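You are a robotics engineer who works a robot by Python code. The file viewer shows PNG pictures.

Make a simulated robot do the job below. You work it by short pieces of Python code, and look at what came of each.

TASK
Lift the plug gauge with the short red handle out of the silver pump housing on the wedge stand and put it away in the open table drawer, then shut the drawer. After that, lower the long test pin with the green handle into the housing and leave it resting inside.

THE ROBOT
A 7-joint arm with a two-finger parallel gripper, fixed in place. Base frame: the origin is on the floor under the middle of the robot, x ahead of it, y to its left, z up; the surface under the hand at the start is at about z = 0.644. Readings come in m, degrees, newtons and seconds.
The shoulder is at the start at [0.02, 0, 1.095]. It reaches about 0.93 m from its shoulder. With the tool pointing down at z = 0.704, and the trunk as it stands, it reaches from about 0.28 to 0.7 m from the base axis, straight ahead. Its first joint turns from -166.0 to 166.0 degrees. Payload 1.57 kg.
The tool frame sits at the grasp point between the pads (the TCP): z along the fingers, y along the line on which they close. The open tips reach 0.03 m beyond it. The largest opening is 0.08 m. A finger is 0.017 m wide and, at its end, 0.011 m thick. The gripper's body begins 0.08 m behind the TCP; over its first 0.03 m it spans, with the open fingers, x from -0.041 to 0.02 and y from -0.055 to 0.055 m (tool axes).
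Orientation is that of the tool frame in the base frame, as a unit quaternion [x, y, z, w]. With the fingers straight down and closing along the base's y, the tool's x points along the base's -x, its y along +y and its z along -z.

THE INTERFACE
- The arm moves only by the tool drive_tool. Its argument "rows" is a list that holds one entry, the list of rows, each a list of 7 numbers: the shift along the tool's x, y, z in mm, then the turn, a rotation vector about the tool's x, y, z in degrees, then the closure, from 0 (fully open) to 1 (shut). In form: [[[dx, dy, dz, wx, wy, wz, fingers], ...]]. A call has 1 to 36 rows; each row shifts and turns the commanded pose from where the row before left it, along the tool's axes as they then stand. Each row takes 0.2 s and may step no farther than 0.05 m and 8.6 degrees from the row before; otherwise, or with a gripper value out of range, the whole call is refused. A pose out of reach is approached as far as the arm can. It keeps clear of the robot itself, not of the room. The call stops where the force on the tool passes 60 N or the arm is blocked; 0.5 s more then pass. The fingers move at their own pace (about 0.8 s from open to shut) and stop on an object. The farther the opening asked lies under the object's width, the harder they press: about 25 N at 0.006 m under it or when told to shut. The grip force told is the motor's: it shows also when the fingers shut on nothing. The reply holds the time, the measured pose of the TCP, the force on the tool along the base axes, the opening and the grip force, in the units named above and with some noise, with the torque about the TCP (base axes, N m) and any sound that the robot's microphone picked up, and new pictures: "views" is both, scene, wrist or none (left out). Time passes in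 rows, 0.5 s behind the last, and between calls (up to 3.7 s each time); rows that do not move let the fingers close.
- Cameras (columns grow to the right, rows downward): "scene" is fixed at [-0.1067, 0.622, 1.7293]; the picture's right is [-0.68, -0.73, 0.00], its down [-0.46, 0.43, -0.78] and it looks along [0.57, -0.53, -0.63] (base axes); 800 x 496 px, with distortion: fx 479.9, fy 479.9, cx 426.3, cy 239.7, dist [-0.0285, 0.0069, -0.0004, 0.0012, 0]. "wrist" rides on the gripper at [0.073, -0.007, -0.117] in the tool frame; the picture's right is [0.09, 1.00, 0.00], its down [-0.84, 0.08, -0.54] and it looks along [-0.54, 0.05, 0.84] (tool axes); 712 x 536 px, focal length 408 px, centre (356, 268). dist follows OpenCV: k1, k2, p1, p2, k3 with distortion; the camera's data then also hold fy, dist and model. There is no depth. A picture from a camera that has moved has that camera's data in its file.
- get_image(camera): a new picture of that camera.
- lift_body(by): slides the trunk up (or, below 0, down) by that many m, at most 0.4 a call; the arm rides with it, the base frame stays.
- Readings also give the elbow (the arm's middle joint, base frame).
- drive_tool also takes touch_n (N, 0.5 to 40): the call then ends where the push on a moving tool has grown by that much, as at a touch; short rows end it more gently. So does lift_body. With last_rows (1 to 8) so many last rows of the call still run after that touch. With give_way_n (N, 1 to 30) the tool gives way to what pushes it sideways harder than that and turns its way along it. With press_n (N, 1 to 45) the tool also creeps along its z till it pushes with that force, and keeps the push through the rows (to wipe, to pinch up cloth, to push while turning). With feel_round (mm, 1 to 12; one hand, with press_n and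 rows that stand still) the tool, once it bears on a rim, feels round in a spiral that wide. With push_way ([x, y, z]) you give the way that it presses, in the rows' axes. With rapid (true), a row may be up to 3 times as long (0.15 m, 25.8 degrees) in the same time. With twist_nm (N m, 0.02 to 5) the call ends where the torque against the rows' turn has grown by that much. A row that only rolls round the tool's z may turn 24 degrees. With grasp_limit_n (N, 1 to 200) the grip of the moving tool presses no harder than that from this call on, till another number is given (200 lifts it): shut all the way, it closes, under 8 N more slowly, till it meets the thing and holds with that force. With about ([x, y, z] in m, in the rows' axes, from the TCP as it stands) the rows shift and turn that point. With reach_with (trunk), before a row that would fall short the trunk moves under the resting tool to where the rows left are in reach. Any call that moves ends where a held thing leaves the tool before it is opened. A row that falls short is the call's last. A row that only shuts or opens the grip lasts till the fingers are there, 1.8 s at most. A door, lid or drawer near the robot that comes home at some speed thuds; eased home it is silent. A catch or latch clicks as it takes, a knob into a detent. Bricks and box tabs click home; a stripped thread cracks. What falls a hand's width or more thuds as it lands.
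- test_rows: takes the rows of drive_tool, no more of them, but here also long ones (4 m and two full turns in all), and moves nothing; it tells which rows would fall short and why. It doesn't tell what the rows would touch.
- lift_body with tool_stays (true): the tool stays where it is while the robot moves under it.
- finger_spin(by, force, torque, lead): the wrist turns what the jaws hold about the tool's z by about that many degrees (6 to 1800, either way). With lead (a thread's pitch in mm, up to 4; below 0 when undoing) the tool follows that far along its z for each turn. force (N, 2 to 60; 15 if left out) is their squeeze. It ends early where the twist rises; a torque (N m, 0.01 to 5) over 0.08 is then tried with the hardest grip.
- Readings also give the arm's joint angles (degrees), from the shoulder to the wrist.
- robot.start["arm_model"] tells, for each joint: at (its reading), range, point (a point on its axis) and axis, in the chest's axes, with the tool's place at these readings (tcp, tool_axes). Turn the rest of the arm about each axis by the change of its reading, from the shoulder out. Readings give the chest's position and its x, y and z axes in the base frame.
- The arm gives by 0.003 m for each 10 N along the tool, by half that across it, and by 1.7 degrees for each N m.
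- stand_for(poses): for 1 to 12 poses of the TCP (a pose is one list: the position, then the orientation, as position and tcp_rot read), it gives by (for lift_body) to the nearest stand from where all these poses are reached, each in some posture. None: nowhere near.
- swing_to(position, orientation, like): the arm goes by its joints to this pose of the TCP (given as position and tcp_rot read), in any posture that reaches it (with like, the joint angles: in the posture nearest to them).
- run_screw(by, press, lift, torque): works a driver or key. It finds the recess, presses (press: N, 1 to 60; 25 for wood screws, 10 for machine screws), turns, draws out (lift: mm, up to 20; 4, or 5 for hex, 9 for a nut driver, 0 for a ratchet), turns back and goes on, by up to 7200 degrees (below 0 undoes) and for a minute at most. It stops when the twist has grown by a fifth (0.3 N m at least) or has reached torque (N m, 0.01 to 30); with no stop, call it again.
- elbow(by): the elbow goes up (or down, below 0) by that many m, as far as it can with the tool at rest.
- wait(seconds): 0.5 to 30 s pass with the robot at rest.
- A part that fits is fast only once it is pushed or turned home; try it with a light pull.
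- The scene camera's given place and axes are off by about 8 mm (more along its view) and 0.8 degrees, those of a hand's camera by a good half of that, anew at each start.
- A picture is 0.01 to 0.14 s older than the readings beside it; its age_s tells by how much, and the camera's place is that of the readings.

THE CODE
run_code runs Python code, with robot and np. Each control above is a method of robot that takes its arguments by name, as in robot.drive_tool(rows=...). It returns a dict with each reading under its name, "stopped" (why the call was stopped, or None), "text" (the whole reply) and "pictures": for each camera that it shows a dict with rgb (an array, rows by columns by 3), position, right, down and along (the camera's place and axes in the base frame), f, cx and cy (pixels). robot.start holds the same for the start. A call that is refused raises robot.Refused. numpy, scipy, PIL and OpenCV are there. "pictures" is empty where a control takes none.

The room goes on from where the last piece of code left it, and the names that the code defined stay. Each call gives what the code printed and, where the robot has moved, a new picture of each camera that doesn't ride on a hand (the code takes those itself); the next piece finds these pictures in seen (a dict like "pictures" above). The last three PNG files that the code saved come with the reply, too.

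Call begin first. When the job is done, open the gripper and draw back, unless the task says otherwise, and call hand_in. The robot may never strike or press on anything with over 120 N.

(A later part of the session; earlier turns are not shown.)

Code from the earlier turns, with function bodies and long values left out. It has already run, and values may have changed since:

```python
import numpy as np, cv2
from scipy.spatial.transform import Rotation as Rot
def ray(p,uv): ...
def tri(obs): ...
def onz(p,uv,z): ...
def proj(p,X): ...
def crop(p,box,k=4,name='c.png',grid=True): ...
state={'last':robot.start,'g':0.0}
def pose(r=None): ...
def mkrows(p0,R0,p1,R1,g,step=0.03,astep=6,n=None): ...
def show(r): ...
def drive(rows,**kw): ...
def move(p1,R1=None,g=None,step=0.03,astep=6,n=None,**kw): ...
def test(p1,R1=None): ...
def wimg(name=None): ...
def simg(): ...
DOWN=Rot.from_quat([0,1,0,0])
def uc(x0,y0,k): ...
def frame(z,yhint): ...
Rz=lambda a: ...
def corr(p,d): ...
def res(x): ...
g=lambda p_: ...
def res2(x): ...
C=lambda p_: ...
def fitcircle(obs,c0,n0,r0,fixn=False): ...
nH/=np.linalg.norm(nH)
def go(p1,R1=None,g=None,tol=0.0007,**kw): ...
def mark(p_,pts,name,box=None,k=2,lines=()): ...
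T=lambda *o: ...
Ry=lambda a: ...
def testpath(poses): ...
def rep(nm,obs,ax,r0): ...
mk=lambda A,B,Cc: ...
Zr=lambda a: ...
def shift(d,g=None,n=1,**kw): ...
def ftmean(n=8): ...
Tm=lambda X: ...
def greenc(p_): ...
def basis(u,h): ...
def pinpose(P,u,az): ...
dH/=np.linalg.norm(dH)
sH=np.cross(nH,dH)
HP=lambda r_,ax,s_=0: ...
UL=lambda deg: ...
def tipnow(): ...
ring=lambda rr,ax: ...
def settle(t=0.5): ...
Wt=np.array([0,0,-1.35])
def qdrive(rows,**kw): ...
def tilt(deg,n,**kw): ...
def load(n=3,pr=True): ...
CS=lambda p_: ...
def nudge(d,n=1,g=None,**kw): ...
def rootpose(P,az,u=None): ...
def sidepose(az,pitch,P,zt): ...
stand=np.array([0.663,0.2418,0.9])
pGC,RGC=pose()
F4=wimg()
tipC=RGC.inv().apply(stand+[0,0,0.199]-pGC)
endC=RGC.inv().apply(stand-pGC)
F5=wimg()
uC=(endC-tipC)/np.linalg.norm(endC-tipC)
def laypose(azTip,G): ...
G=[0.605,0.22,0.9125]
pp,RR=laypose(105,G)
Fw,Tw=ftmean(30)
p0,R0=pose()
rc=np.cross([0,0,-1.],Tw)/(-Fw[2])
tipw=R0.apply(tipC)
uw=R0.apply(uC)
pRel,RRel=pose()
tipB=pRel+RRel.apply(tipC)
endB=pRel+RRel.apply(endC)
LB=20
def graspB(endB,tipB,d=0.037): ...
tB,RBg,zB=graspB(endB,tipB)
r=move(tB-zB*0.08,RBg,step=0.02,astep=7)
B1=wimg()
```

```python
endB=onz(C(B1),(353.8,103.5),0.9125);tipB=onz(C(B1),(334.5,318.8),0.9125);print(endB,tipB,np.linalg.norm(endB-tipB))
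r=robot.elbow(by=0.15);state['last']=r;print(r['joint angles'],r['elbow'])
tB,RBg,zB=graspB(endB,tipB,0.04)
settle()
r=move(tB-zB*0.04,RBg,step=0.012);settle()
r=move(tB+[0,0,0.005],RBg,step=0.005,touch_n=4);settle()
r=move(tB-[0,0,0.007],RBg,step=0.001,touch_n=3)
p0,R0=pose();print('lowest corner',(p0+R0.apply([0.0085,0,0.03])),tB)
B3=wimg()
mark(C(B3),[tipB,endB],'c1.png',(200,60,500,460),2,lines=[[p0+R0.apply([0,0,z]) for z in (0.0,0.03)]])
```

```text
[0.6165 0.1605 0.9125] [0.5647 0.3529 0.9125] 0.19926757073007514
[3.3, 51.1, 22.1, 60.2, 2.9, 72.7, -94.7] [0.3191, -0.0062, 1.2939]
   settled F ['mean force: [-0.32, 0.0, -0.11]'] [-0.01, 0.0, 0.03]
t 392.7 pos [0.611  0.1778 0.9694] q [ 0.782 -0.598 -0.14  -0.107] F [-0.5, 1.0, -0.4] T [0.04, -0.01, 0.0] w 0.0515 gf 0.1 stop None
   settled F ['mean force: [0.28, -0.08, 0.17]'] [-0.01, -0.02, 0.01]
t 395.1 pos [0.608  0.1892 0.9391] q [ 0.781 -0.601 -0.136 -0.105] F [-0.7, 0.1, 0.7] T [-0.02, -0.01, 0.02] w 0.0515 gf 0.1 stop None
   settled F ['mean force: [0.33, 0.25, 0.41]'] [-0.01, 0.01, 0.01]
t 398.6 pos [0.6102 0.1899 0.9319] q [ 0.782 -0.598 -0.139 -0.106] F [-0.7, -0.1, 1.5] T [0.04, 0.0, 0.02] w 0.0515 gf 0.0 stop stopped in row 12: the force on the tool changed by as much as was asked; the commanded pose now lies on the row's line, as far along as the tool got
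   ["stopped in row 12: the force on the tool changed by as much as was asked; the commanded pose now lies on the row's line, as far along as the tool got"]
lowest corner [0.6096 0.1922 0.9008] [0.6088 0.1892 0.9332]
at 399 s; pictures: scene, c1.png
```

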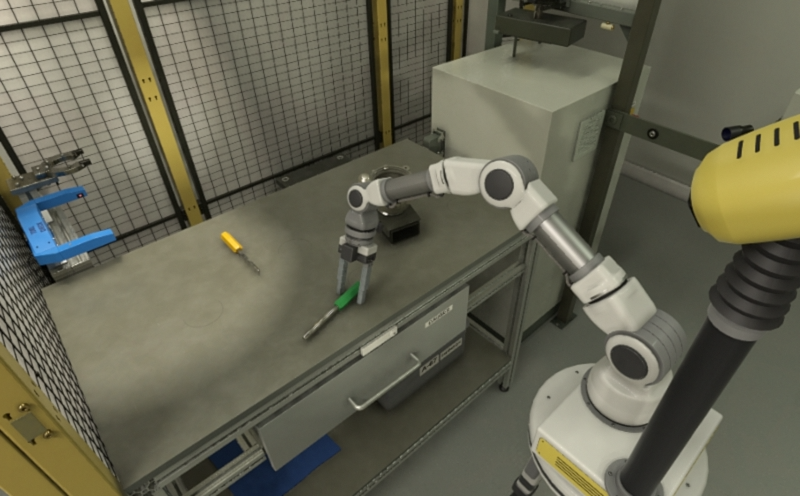

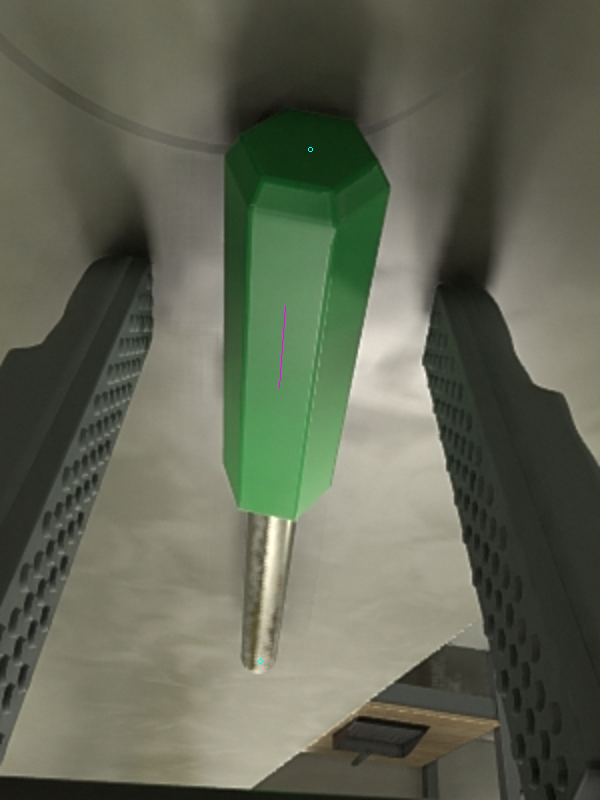

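```python
r=drive([[0,0.8,-0.8,0,0,0,state['g']]])
r=drive([[0]*6+[0.55],[0]*6+[0.65],[0]*6+[1.0],[0]*6+[1.0]])
pGB,RGB=pose()
B4=wimg()
r=nudge(np.array([0,0,0.03]),6,touch_n=10)
r=nudge(np.array([-0.02,0,0.10]),6);settle();show(state['last'])
B5=wimg()
crop(B4,(280,100,420,420),3,'c1.png');crop(B5,(280,100,420,420),3,'c2.png')
tipT=RGB.inv().apply(tipB-pGB);endT=RGB.inv().apply(endB-pGB);tipT[1]=-0.0004;endT[1]=0.001
uT=(endT-tipT)/np.linalg.norm(endT-tipT);comT=tipT+uT*0.13;print(tipT,endT)
for az in (-25,-35,-45):
    print('az',az)
    testpath([([0.52,0.17,1.25],RGB),pinpose([0.62,0.10,1.12],[0,0,1],az),pinpose(HP(0,0.04),UL(-20),az),pinpose(HP(0.01,-0.04),UL(-30),az),pinpose(HP(0.04,-0.078),UL(-42),az),pinpose(HP(0.044,-0.075),UL(-50),az)])
```

```text
t 399.0 pos [0.6096 0.1881 0.9312] q [ 0.782 -0.598 -0.139 -0.106] F [-0.2, -1.3, -0.3] T [0.01, 0.01, 0.0] w 0.0515 gf 0.1 stop None
t 400.6 pos [0.6097 0.188  0.9313] q [ 0.782 -0.598 -0.138 -0.106] F [-0.2, 0.5, 0.4] T [0.01, 0.01, -0.02] w 0.0244 gf 24.7 stop None
   ['mean force: [0.11, 0.16, 0.12]']
   settled F ['mean force: [-0.14, -0.1, -1.63]'] [-0.05, -0.04, -0.03]
t 404.3 pos [0.5887 0.1899 1.0616] q [ 0.782 -0.598 -0.14  -0.106] F [-0.5, 0.0, -1.2] T [-0.05, -0.04, -0.03] w 0.0244 gf 25.6 stop None
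   ['mean force: [-0.14, -0.1, -1.63]']
[-0.1542 -0.0004  0.0763] [0.033 0.001 0.008]
az -25
to [0.52 0.17 1.25] ends at row 3
to [0.6033 0.1086 1.291 ] ends at row 9
to [ 0.7427 -0.0542  1.2638] ends at row 12
to [ 0.7805 -0.0636  1.1809] ends at row 13
to [ 0.7945 -0.0669  1.1268] ends at row 14
to [ 0.8111 -0.0707  1.1181] ends at row 15
would fall short: row 15 (row 15: the arm is stretched; short by 0.007 m and 3.0 degrees; the last pose is in reach with the trunk moved by 0.05 m; with reach_with the robot looks for a place from which the rows are in reach)
az -35
to [0.52 0.17 1.25] ends at row 3
to [0.605  0.1114 1.291 ] ends at row 8
to [ 0.7445 -0.0514  1.2637] ends at row 11
to [ 0.7823 -0.0608  1.1806] ends at row 12
to [ 0.7964 -0.0638  1.1262] ends at row 13
to [ 0.8131 -0.0675  1.1173] ends at row 14
would fall short: row 14 (row 14: the arm is stretched; short by 0.017 m and 7.0 degrees; no clear posture reaches the last pose from here; it does with the tool turned by [4.0, -24.0, 18.0] degrees about the base axes; with reach_with the robot looks for a place from which the rows are in reach)
az -45
to [0.52 0.17 1.25] ends at row 3
to [0.6072 0.1138 1.291 ] ends at row 8
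to [ 0.7467 -0.0489  1.2635] ends at row 11
to [ 0.7846 -0.0583  1.1802] ends at row 12
to [ 0.7987 -0.0613  1.1254] ends at row 13
to [ 0.8154 -0.0649  1.1161] ends at row 14
would fall short: row 13, 14 (row 13: the arm is stretched; short by 0.03 m and 6.0 degrees; no clear posture reaches the last pose from here; with reach_with the robot looks for a place from which the rows are in reach)
at 404 s; pictures: scene, c1.png, c2.png
```

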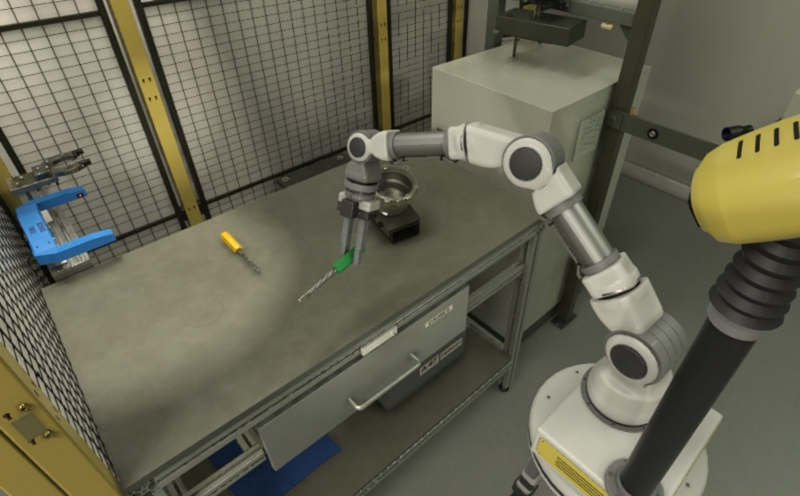

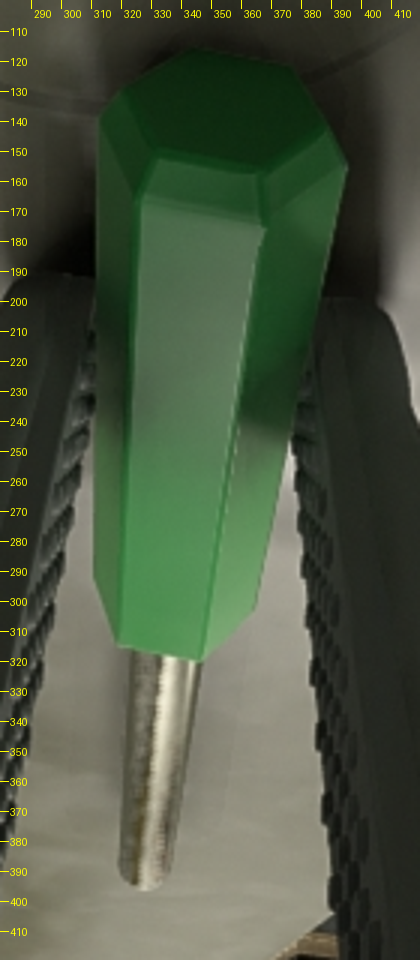

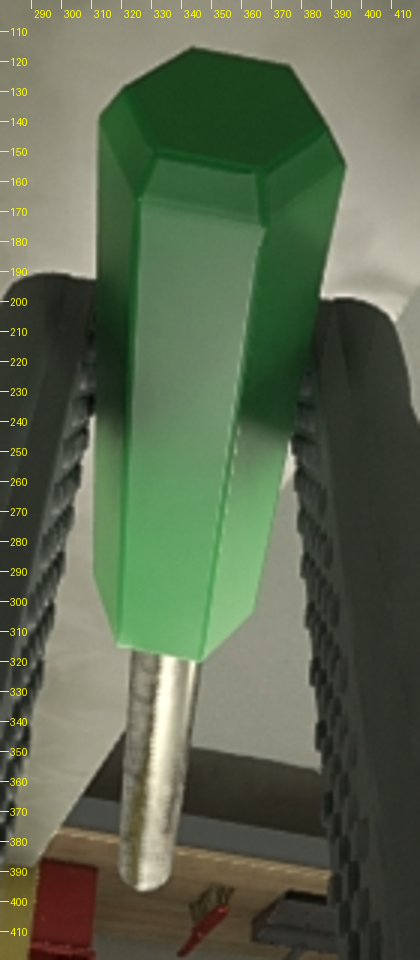

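```python
r=robot.lift_body(by=0.17);state['last']=r;show(r);print(r['joint angles'],r['elbow'],r['trunk travel left (down, up)'])
for az in (-14,-20,-27):
    print('az',az)
    testpath([([0.52,0.17,1.27],RGB),pinpose([0.62,0.10,1.12],[0,0,1],-25),pinpose(HP(0,0.04),UL(-20),az),pinpose(HP(0.01,-0.04),UL(-30),az),pinpose(HP(0.04,-0.078),UL(-42),az),pinpose(HP(0.044,-0.075),UL(-52),az)])
```

```text
t 406.9 pos [0.5879 0.19   1.2317] q [ 0.782 -0.598 -0.14  -0.106] F [0.1, -0.6, -1.4] T [-0.02, -0.01, 0.01] w 0.0244 gf 24.8 stop None
[1.7, 43.5, 23.9, 65.0, 4.0, 73.7, -90.3] [0.2914, 0.0039, 1.5012] [-0.444, 0.036]
az -14
to [0.52 0.17 1.27] ends at row 1
to [0.6033 0.1086 1.291 ] ends at row 7
to [ 0.7414 -0.0575  1.2639] ends at row 10
to [ 0.7791 -0.0671  1.1811] ends at row 11
to [ 0.793  -0.0707  1.1271] ends at row 12
to [ 0.8144 -0.0761  1.1154] ends at row 13
every row is in reach
az -20
to [0.52 0.17 1.27] ends at row 1
to [0.6033 0.1086 1.291 ] ends at row 7
to [ 0.742  -0.0557  1.2639] ends at row 10
to [ 0.7798 -0.0652  1.181 ] ends at row 11
to [ 0.7937 -0.0686  1.127 ] ends at row 12
to [ 0.8152 -0.0738  1.1153] ends at row 13
every row is in reach
az -27
to [0.52 0.17 1.27] ends at row 1
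to [0.6033 0.1086 1.291 ] ends at row 7
to [ 0.743  -0.0536  1.2638] ends at row 10
to [ 0.7809 -0.063   1.1809] ends at row 11
to [ 0.7949 -0.0662  1.1267] ends at row 12
to [ 0.8165 -0.0712  1.1148] ends at row 13
every row is in reach
at 407 s; pictures: scene
```

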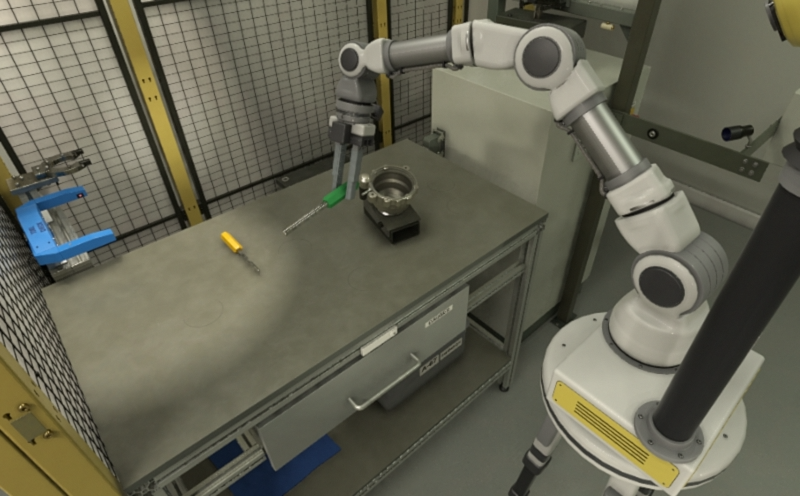

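```python
AZ=-20
r=move([0.52,0.17,1.27],RGB,step=0.02)
r=move(*pinpose([0.62,0.10,1.12],[0,0,1],-25),step=0.02,astep=4.5)
print(r['joint angles'],r['elbow'])
r=move(*pinpose(HP(0,0.06),UL(-18),AZ),step=0.015,astep=3);settle();tipnow()
print(r['joint angles'],r['elbow'])
r=move(*pinpose(HP(0.004,-0.035),UL(-28),AZ),step=0.008,astep=1.5,touch_n=3);settle();tipnow()
print(r['joint angles'],r['elbow'])
B7=wimg()
mark(C(B7),[tipnow()],'c1.png',(200,200,500,460),3,lines=[ring(0.0644,0),ring(0.02,-0.078),ring(0.0355,-0.082)])
```

```text
t 408.3 pos [0.5202 0.1701 1.2695] q [ 0.782 -0.598 -0.137 -0.106] F [-0.2, 0.3, -1.3] T [-0.06, -0.01, 0.01] w 0.0244 gf 25.5 stop None
t 413.5 pos [0.6045 0.108  1.2923] q [ 0.8   -0.173  0.559  0.128] F [0.7, 0.8, -1.5] T [0.03, 0.06, 0.04] w 0.0244 gf 25.0 stop None
[-25.2, 22.8, 2.0, 111.2, -102.1, 49.8, -49.5] [0.1768, 0.0767, 1.5825]
t 416.8 pos [ 0.7295 -0.0552  1.2844] q [ 0.827 -0.146  0.534  0.099] F [0.4, -0.2, -1.4] T [0.02, 0.03, 0.02] w 0.0244 gf 24.5 stop None
   settled F ['mean force: [-0.01, 0.27, -1.57]'] [-0.03, 0.02, 0.01]
tip [ 0.7351 -0.0582  1.1128] down-r 0.0005 side 0.0015 axial 0.0617 lean -17.8 side 0.5
[-5.9, 32.5, -5.5, 93.3, -115.0, 20.4, -51.9] [0.2399, 0.0211, 1.5447]
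t 422.1 pos [ 0.7769 -0.0633  1.1854] q [ 0.874 -0.141  0.456  0.095] F [0.0, -0.1, -1.3] T [0.01, 0.01, 0.0] w 0.0244 gf 24.4 stop None
   settled F ['mean force: [-0.05, -0.15, -1.38]'] [-0.02, 0.02, 0.0]
tip [ 0.7521 -0.0606  1.0148] down-r 0.0070 side -0.0003 axial -0.0376 lean -28.2 side -0.4
[-3.3, 47.3, -4.9, 78.1, -82.8, 15.0, -84.8] [0.3038, 0.0127, 1.4813]
tip [ 0.7521 -0.0606  1.0148] down-r 0.0070 side -0.0003 axial -0.0376 lean -28.2 side -0.4
at 423 s; pictures: scene, c1.png
```

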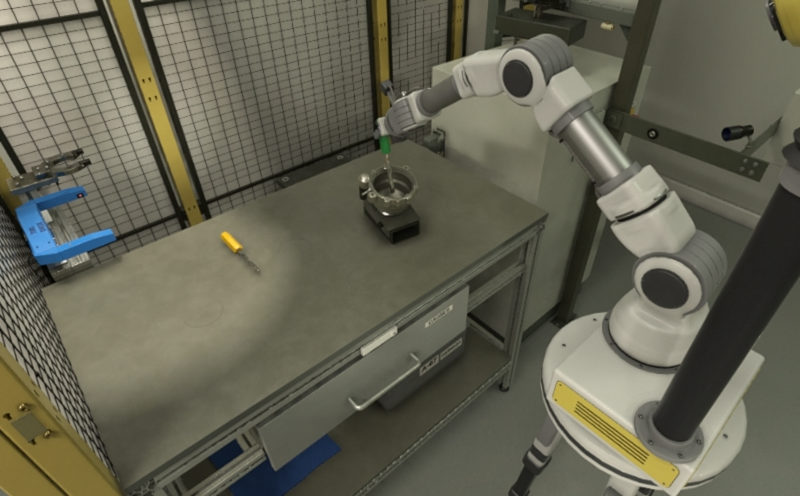

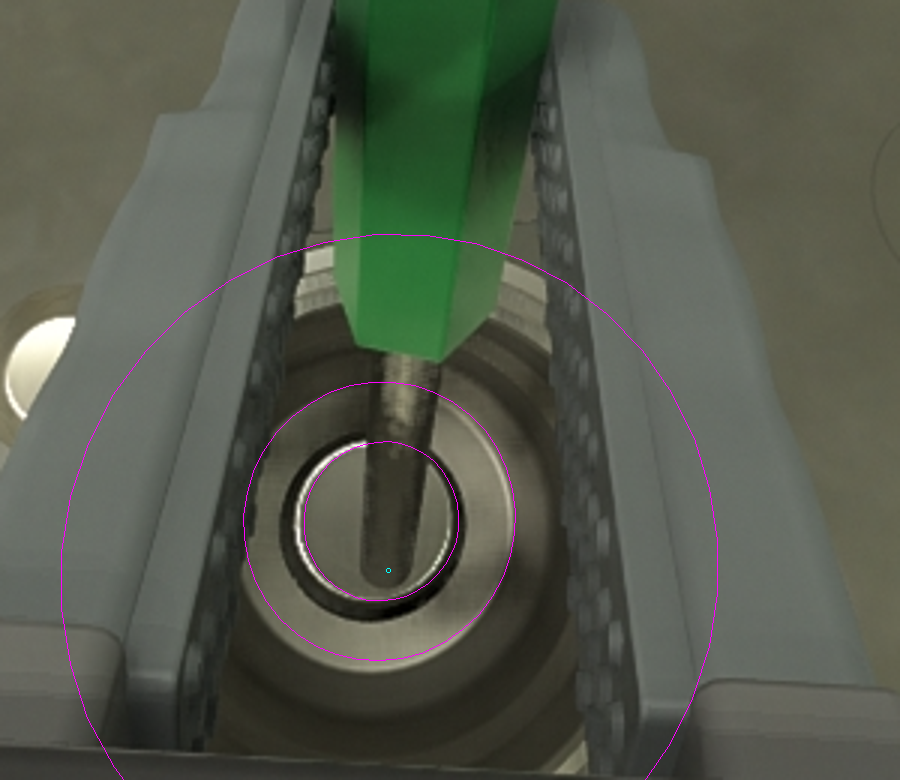

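```python
r=move(*pinpose(HP(0.027,-0.066,-0.001),UL(-38),AZ),step=0.004,astep=0.8,touch_n=2.5);settle();tipnow()
print(r['joint angles'],r['elbow'])
load()
r=nudge(-nH*0.018,18,touch_n=1.8);load();tipnow()
B8=wimg()
mark(C(B8),[tipnow()],'c1.png',(230,250,440,460),4,lines=[ring(0.02,-0.078),ring(0.0355,-0.082)])
```

```text
t 425.7 pos [ 0.7946 -0.0668  1.1445] q [ 0.909 -0.148  0.379  0.089] F [-0.6, 0.1, -0.8] T [0.0, 0.02, 0.02] w 0.0244 gf 25.5 stop None
   settled F ['mean force: [0.04, -0.02, -1.67]'] [0.0, 0.0, -0.03]
tip [ 0.7422 -0.0564  0.9811] down-r 0.0252 side -0.0019 axial -0.0678 lean -37.9 side 0.0
[7.9, 55.2, 14.0, 65.7, -62.8, 27.5, -116.4] [0.3312, -0.0331, 1.4393]
   F(d,s,n) [ 0.27 -0.67 -0.84] T_s -0.007 T_d -0.012 as tip force [ 0.48 -0.04 -0.7 ]
STOP stopped in row 12: the force on the tool changed by as much 
   F(d,s,n) [ 0.25 -0.39  0.42] T_s -0.112 T_d -0.018 as tip force [ 0.43 -0.12  0.54]
tip [ 0.7434 -0.057   0.9724] down-r 0.0260 side -0.0016 axial -0.0766 lean -37.9 side 0.0
tip [ 0.7434 -0.057   0.9724] down-r 0.0260 side -0.0016 axial -0.0766 lean -37.9 side 0.0
at 432 s; pictures: scene, c1.png
```

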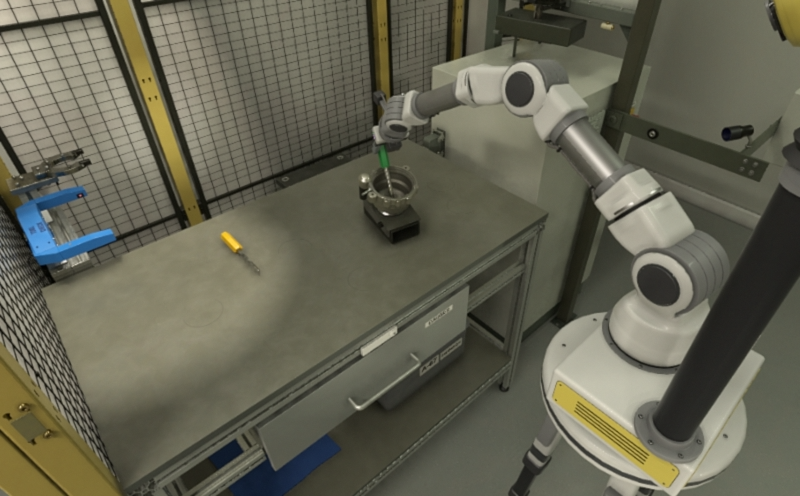

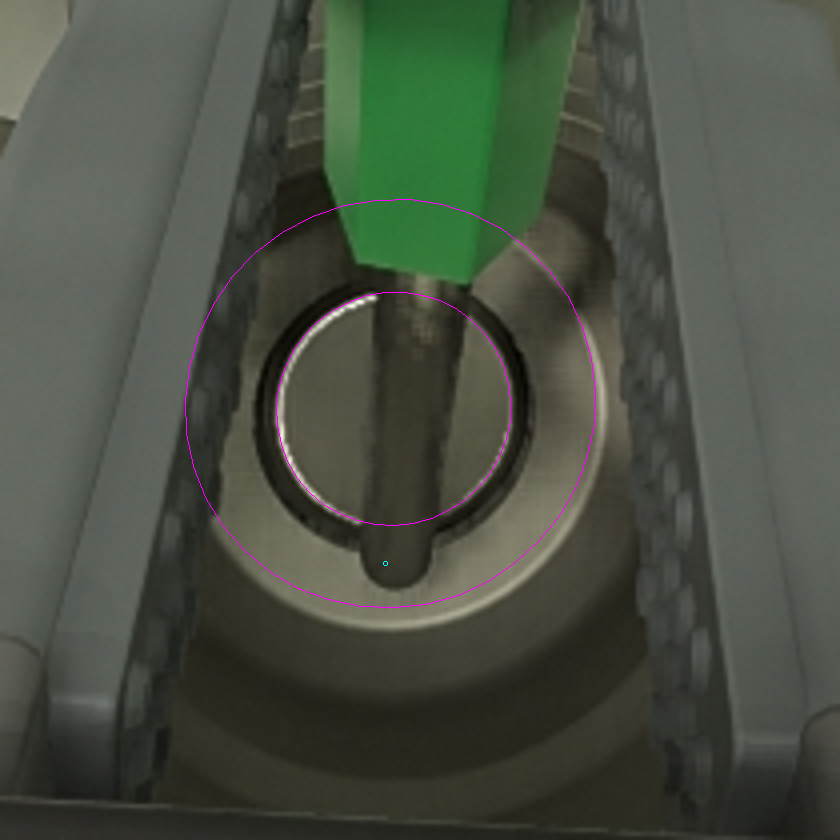

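```python
nudge(nH*0.0007,1)
for i in range(14):
    nudge(dH*0.0015,1);o,ts=load(2);tipnow()
    if o[0]<-1.0 or np.linalg.norm(o)>3 or abs(ts)>0.2:break
B9=wimg()
mark(C(B9),[tipnow()],'c1.png',(230,250,440,460),4,lines=[ring(0.02,-0.078),ring(0.0355,-0.082)])
```

```text
F(d,s,n) [-0.59  0.42  0.01] T_s 0.003 T_d 0.012 as tip force [-0.18  0.08  0.26]
tip [ 0.7432 -0.0567  0.9748] down-r 0.0257 side -0.0019 axial -0.0742 lean -37.8 side 0.2
   F(d,s,n) [-0.08 -0.35 -0.38] T_s -0.012 T_d -0.003 as tip force [ 0.2  -0.02 -0.2 ]
tip [ 0.7406 -0.0551  0.9749] down-r 0.0285 side -0.0028 axial -0.0734 lean -37.8 side 0.2
   F(d,s,n) [-0.04  0.85 -0.32] T_s -0.003 T_d 0.008 as tip force [ 0.15  0.07 -0.21]
tip [ 0.7389 -0.056   0.973 ] down-r 0.0303 side -0.0016 axial -0.0749 lean -37.8 side 0.2
   F(d,s,n) [-0.4 -0.  -0.1] T_s -0.009 T_d 0.027 as tip force [-0.02  0.14  0.14]
tip [ 0.7386 -0.0563  0.9729] down-r 0.0305 side -0.0012 axial -0.0750 lean -37.8 side 0.2
   F(d,s,n) [0.32 0.34 0.08] T_s 0.000 T_d 0.007 as tip force [ 0.06 -0.01 -0.09]
tip [ 0.736  -0.0549  0.9744] down-r 0.0330 side -0.0019 axial -0.0729 lean -37.8 side 0.2
   F(d,s,n) [ 0.5  -0.03  0.84] T_s 0.002 T_d 0.031 as tip force [-0.25  0.14  0.39]
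tip [ 0.734  -0.055   0.9736] down-r 0.0351 side -0.0013 axial -0.0732 lean -37.8 side 0.1
   F(d,s,n) [-0.15  0.28 -0.76] T_s -0.003 T_d 0.031 as tip force [ 0.31  0.17 -0.47]
tip [ 0.7355 -0.0545  0.9722] down-r 0.0341 side -0.0021 axial -0.0749 lean -37.8 side 0.2
   F(d,s,n) [-0.03 -0.47 -0.01] T_s 0.016 T_d -0.013 as tip force [-0.09 -0.11 -0.03]
tip [ 0.7331 -0.0544  0.9718] down-r 0.0365 side -0.0016 axial -0.0747 lean -37.8 side 0.2
   F(d,s,n) [ 0.26 -0.08  0.11] T_s 0.021 T_d -0.006 as tip force [-0.09  0.09 -0.1 ]
tip [ 0.7319 -0.0524  0.9715] down-r 0.0382 side -0.0033 axial -0.0746 lean -37.8 side 0.2
   F(d,s,n) [-1.09  0.32  0.41] T_s -0.009 T_d 0.027 as tip force [-0.43  0.13  0.81]
tip [ 0.7301 -0.0533  0.9724] down-r 0.0395 side -0.0020 axial -0.0734 lean -37.8 side 0.2
   F(d,s,n) [-2.64 -0.34  0.96] T_s 0.230 T_d -0.028 as tip force [-2.28 -0.19  1.18]
tip [ 0.7299 -0.0537  0.9713] down-r 0.0397 side -0.0015 axial -0.0745 lean -37.5 side 0.2
tip [ 0.7299 -0.0537  0.9713] down-r 0.0397 side -0.0015 axial -0.0745 lean -37.5 side 0.2
at 449 s; pictures: scene, c1.png
```

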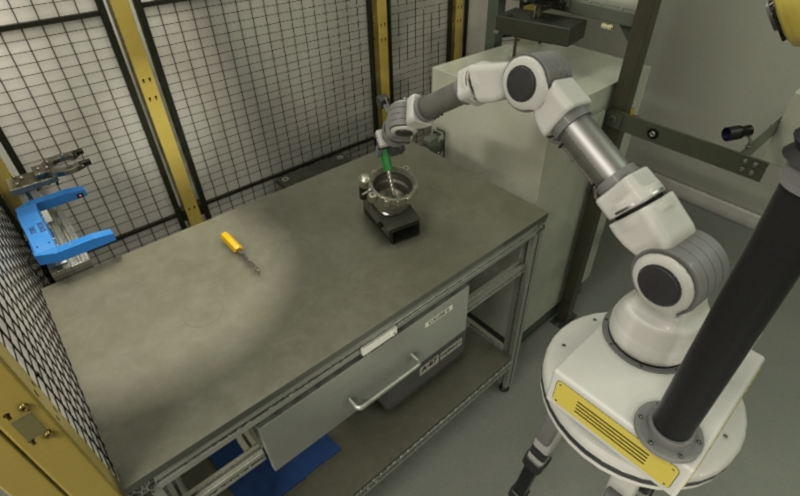

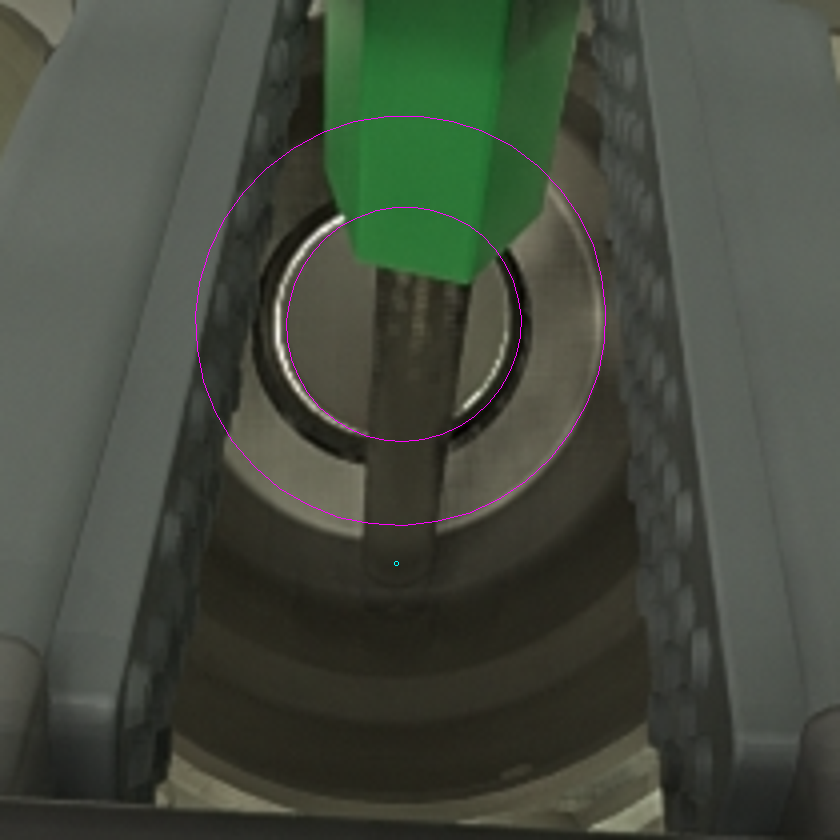

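```python
def load2(n=3):
    F,Tq=ftmean(n);p0,R0=pose()
    F=F-Wt;Tq=Tq-np.cross(R0.apply(comT),Wt)
    u=R0.apply(uT);w=np.cross(sH,u);w/=np.linalg.norm(w)   # across the pin, up and toward the low side
    rt=R0.apply(tipT);Ttip=Tq-np.cross(rt,F)   # torque about the tip
    rim=(Ttip@sH)/0.116; tipp=F@w-rim
    print('   along %.2f across %.2f side %.2f | rim %.2f tip-across %.2f'%(F@u,F@w,F@sH,rim,tipp))
    return F@u,rim,tipp
nudge(-dH*0.001,1);load2();tipnow()
for i in range(14):
    tilt(-1.0,1);al,rim,tp=load2();tipnow()
    if rim>1.2 or al>5:break
print(state['last']['joint angles'])
B10=wimg()
mark(C(B10),[tipnow()],'c1.png',(200,160,470,460),3,lines=[ring(0.052,-0.005),ring(0.0355,-0.082)])
S8=simg();crop(S8,(340,110,450,240),8,'c2.png')
```

```text
along 1.00 across -1.03 side 0.17 | rim -0.46 tip-across -0.58
tip [ 0.7286 -0.0532  0.9717] down-r 0.0410 side -0.0017 axial -0.0737 lean -37.9 side -0.1
   along 0.65 across -0.62 side -0.08 | rim -0.79 tip-across 0.17
tip [ 0.7284 -0.0522  0.9734] down-r 0.0410 side -0.0026 axial -0.0720 lean -39.1 side 0.2
   along 0.33 across -0.18 side -0.01 | rim 0.16 tip-across -0.34
tip [ 0.7287 -0.0523  0.9722] down-r 0.0410 side -0.0026 axial -0.0732 lean -39.9 side -0.0
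   along 0.39 across -0.20 side -0.09 | rim -0.00 tip-across -0.20
tip [ 0.7295 -0.053   0.9712] down-r 0.0403 side -0.0021 axial -0.0744 lean -41.0 side 0.0
   along 1.45 across -0.27 side 0.25 | rim 0.84 tip-across -1.11
tip [ 0.7287 -0.0533  0.9711] down-r 0.0410 side -0.0016 axial -0.0743 lean -41.9 side -0.1
   along 1.04 across -0.32 side -0.03 | rim 0.15 tip-across -0.47
tip [ 0.7284 -0.0525  0.972 ] down-r 0.0413 side -0.0023 axial -0.0733 lean -42.8 side -0.0
   along 1.54 across -0.83 side 0.17 | rim 0.11 tip-across -0.95
tip [ 0.7285 -0.0511  0.9721] down-r 0.0415 side -0.0037 axial -0.0732 lean -43.6 side 0.1
   along 0.11 across -0.72 side -0.34 | rim -0.61 tip-across -0.11
tip [ 0.7268 -0.0513  0.9721] down-r 0.0431 side -0.0031 axial -0.0728 lean -45.1 side 0.0
   along 1.23 across -0.53 side -0.25 | rim 0.07 tip-across -0.60
tip [ 0.7267 -0.0528  0.9721] down-r 0.0428 side -0.0016 axial -0.0729 lean -45.9 side 0.2
   along 0.05 across -0.46 side 0.27 | rim -0.17 tip-across -0.29
tip [ 0.7273 -0.0522  0.9711] down-r 0.0426 side -0.0023 axial -0.0739 lean -46.8 side 0.3
   along 0.78 across -0.75 side -0.17 | rim -0.87 tip-across 0.12
tip [ 0.7266 -0.0513  0.9723] down-r 0.0432 side -0.0031 axial -0.0726 lean -48.0 side 0.0
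   along 0.62 across 4.41 side 0.21 | rim 5.90 tip-across -1.49
tip [ 0.7265 -0.0507  0.9743] down-r 0.0430 side -0.0036 axial -0.0705 lean -48.9 side 0.8
[11.3, 66.0, 26.5, 45.5, -50.9, 45.1, -139.8]
tip [ 0.7265 -0.0507  0.9743] down-r 0.0430 side -0.0036 axial -0.0705 lean -48.9 side 0.8
at 474 s; pictures: scene, c1.png, c2.png
```

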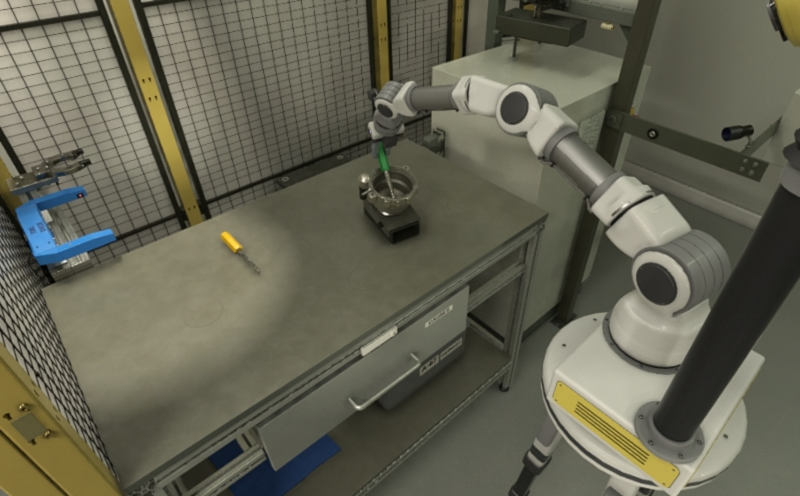

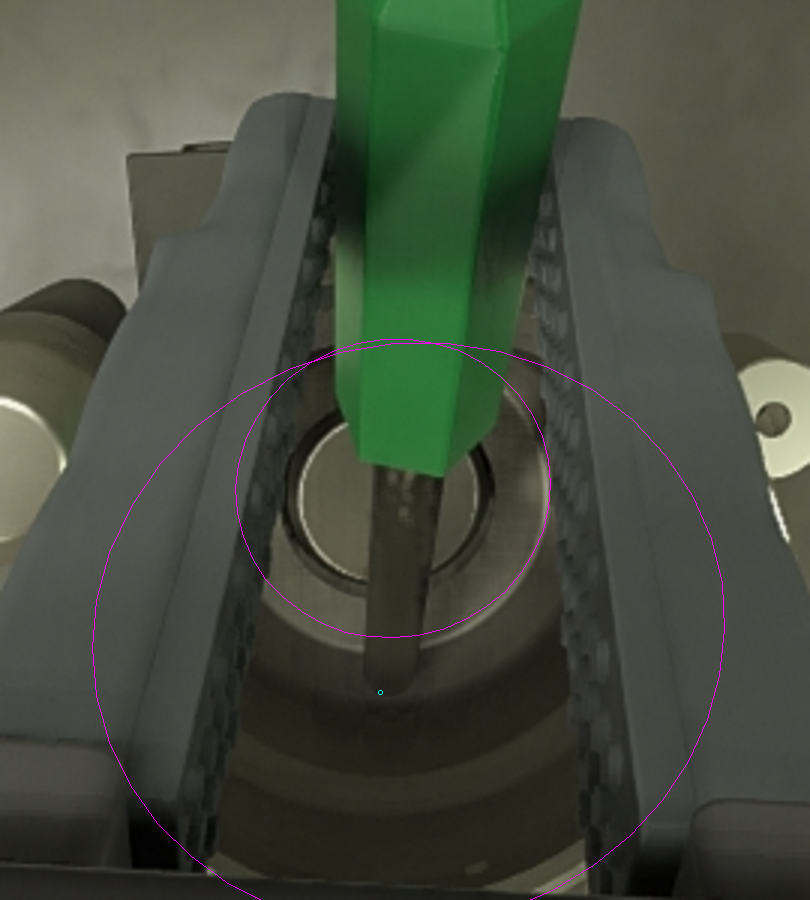

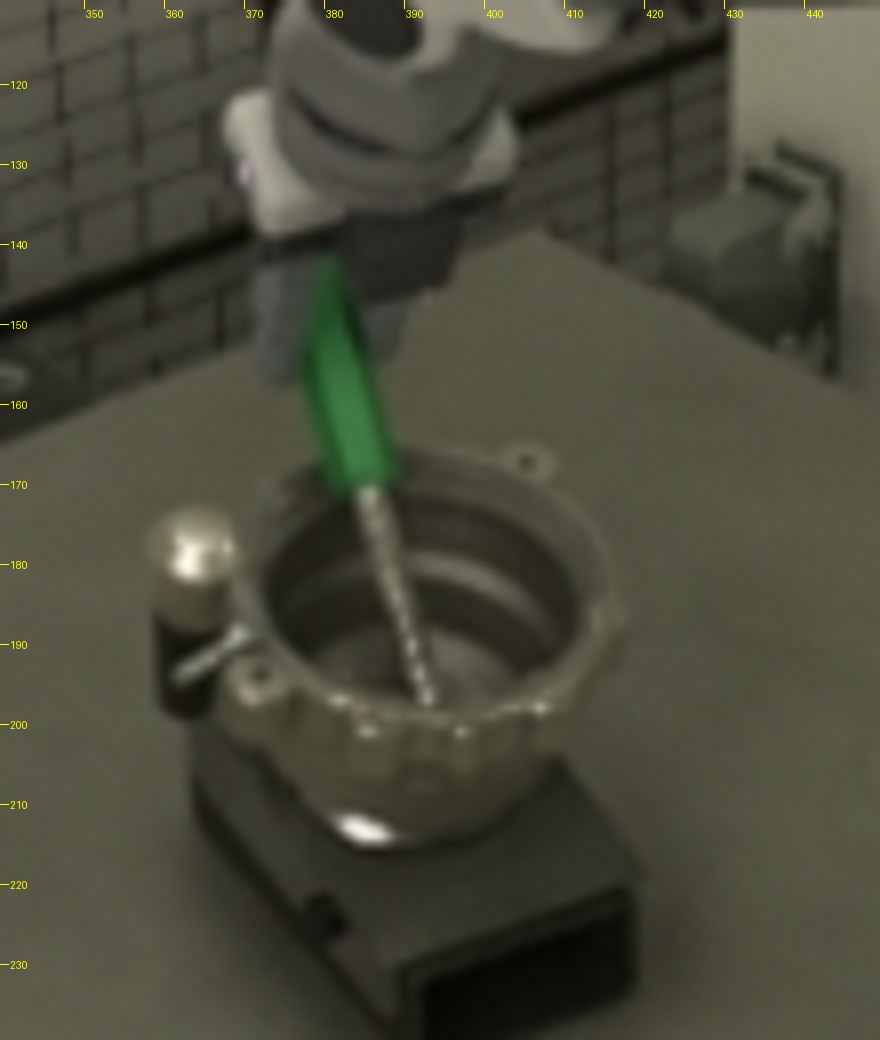

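```python
for i in range(4):
    tilt(0.3,1);al,rim,tp=load2(5);tipnow()
    if rim<2.5:break
p0,R0=pose();u=R0.apply(uT)
for i in range(3):
    if al>1.0:break
    nudge(-u*0.0005,1);al,rim,tp=load2(5);tipnow()
B11=wimg()
mark(C(B11),[tipnow()],'c1.png',(200,160,470,460),3,lines=[ring(0.052,-0.005),ring(0.0355,-0.082)])
```

```text
along 0.03 across 4.10 side 0.95 | rim 4.43 tip-across -0.33
tip [ 0.7262 -0.0512  0.9746] down-r 0.0431 side -0.0031 axial -0.0703 lean -48.9 side 0.4
   along 1.78 across 1.94 side 0.48 | rim 2.30 tip-across -0.36
tip [ 0.7265 -0.0533  0.973 ] down-r 0.0427 side -0.0011 axial -0.0720 lean -48.3 side 0.3
tip [ 0.7265 -0.0533  0.973 ] down-r 0.0427 side -0.0011 axial -0.0720 lean -48.3 side 0.3
at 480 s; pictures: scene, c1.png
```

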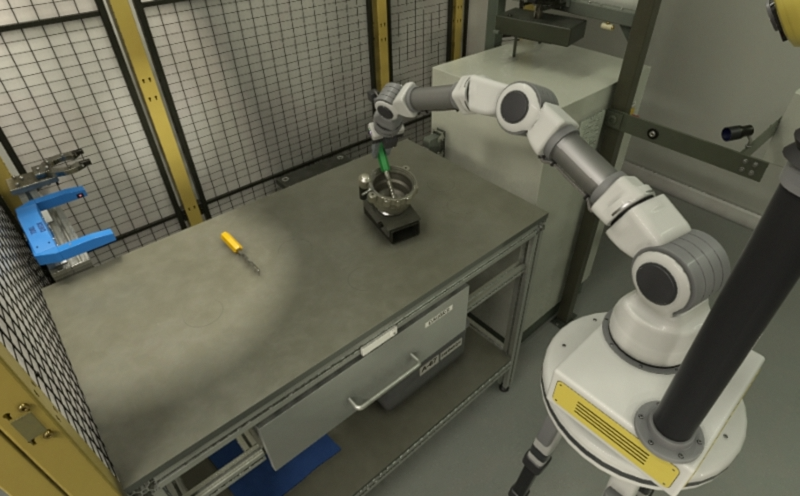

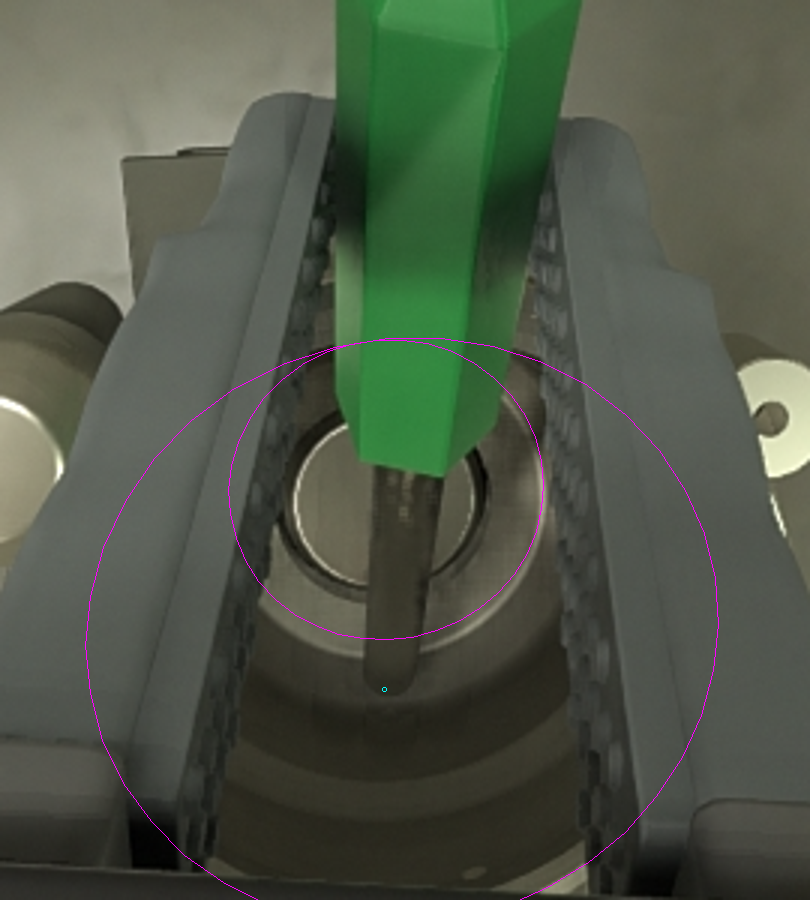

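```python
r=drive([[0]*6+[0.64]]*3)
E1=wimg()
r=settle(5.0)
E2=wimg()
print(greenc(B11),greenc(E1),greenc(E2))
crop(E2,(200,80,470,460),3,'c1.png')
S8=simg();crop(S8,(340,110,450,240),8,'c2.png')
```

```text
t 481.3 pos [ 0.8078 -0.0707  1.1233] q [ 0.94  -0.15   0.294  0.082] F [1.5, -1.1, 0.5] T [0.0, -0.01, 0.01] w 0.029 gf 0.1 stop None
   ['mean force: [-0.39, -0.01, 0.32]']
   settled F ['mean force: [-0.05, -0.08, -0.01]'] [-0.02, 0.01, 0.0]
(np.float64(346.885084016883), np.float64(209.72405829417855), 12557) (np.float64(350.6917917598212), np.float64(215.1876397317151), 12524) (np.float64(350.5006401024164), np.float64(215.51272203552568), 12498)
at 486 s; pictures: scene, c1.png, c2.png
```

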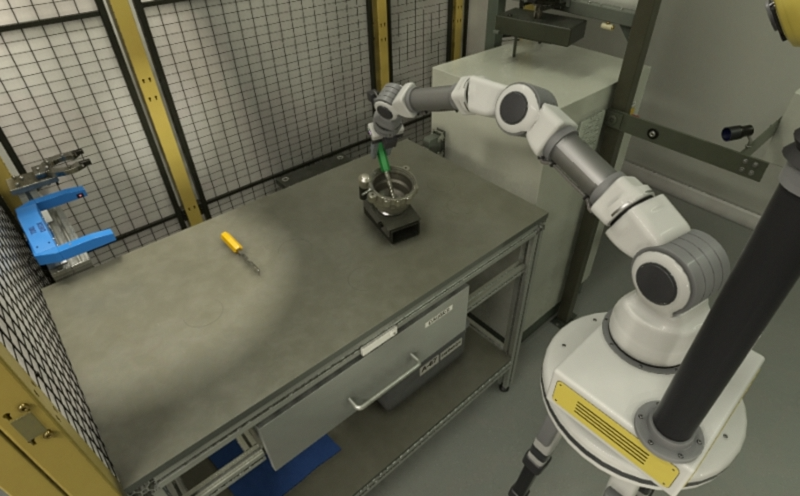

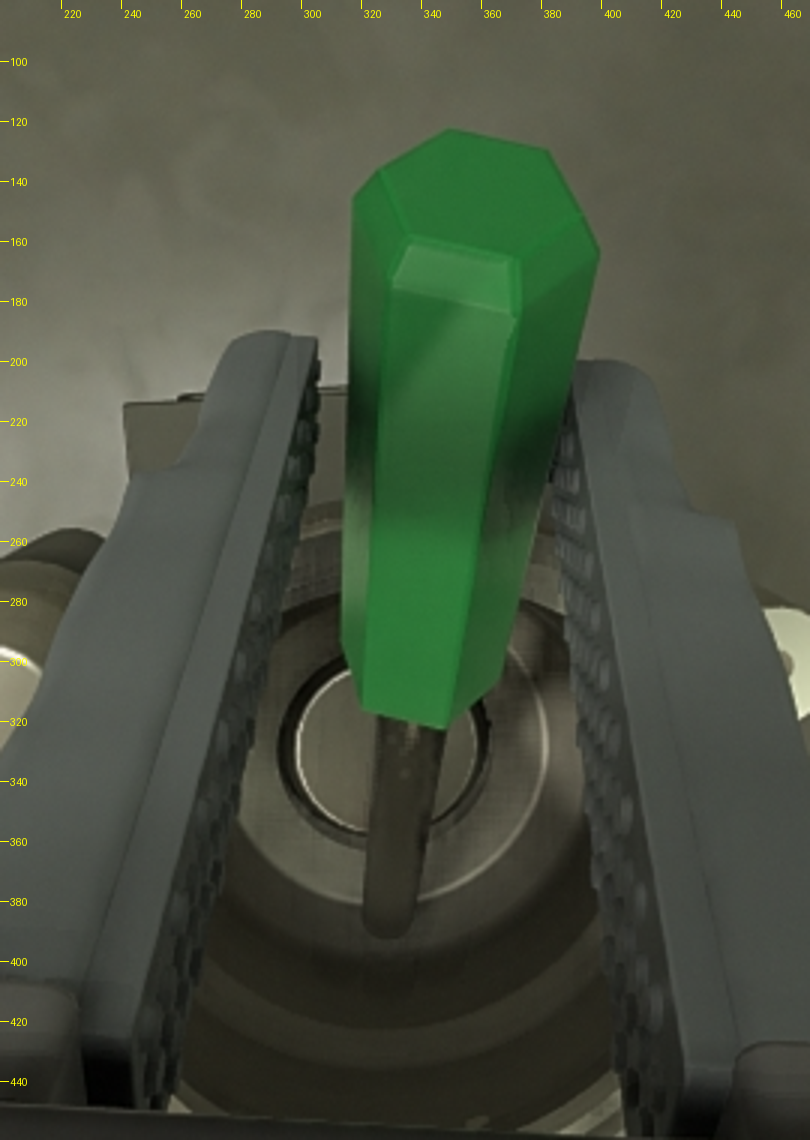

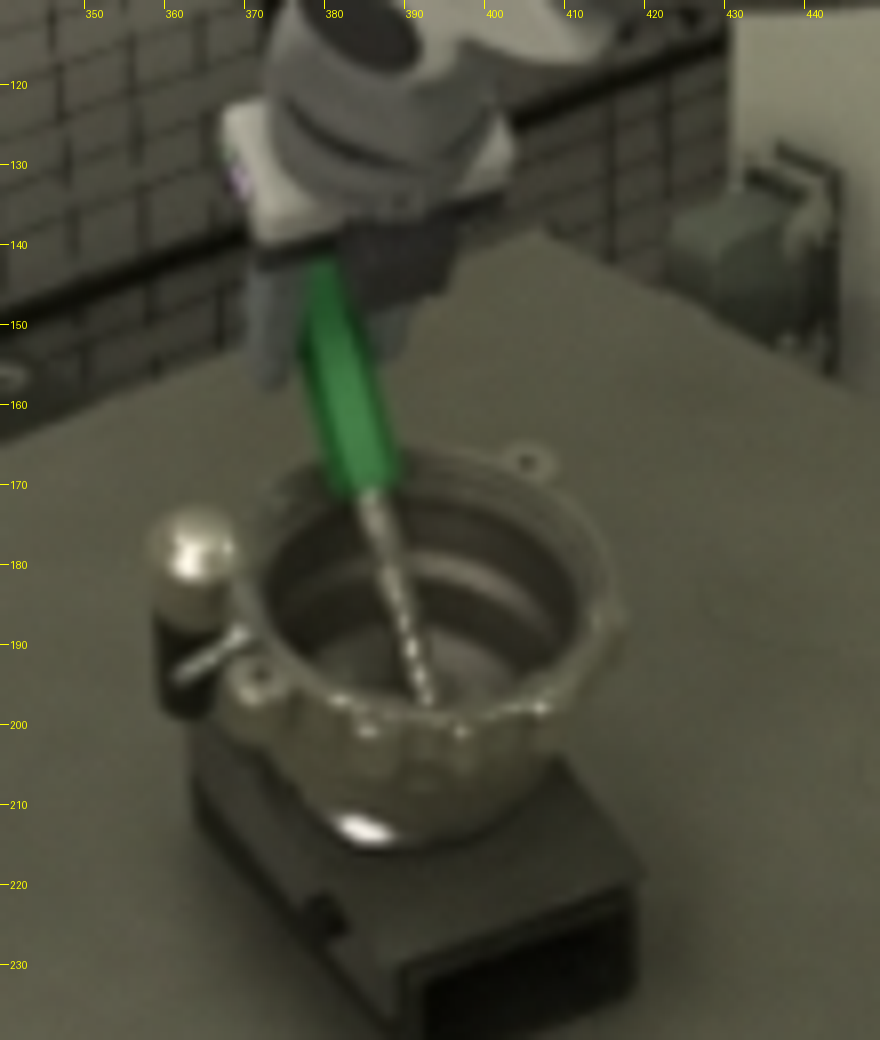

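```python
for g_ in (0.56,0.45):
    r=drive([[0]*6+[g_]]*2);settle(3.0);e=wimg();print(greenc(e))
settle(20.0);E3=wimg();print(greenc(E3))
crop(E3,(200,80,470,460),3,'c1.png')
```

```text
t 487.1 pos [ 0.8078 -0.0708  1.1234] q [ 0.94  -0.15   0.294  0.082] F [-0.9, 0.3, 0.4] T [0.01, -0.01, -0.01] w 0.035 gf 0.1 stop None
   ['mean force: [-0.23, 0.04, -0.09]']
   settled F ['mean force: [-0.07, -0.04, 0.0]'] [0.0, -0.01, -0.02]
(np.float64(350.241260146267), np.float64(215.45302579763722), 12443)
t 490.9 pos [ 0.8078 -0.0708  1.1234] q [ 0.94  -0.15   0.294  0.082] F [0.0, -0.1, 0.4] T [-0.01, -0.02, 0.0] w 0.0441 gf 0.0 stop None
   ['mean force: [0.08, -0.15, -0.41]']
   settled F ['mean force: [-0.01, -0.01, -0.07]'] [0.01, 0.02, -0.02]
(np.float64(349.88133833745906), np.float64(215.70039128004473), 12523)
   settled F ['mean force: [-0.01, -0.03, -0.02]'] [0.02, 0.02, 0.01]
(np.float64(349.8711607499003), np.float64(215.70682090147588), 12535)
at 514 s; pictures: scene, c1.png
```

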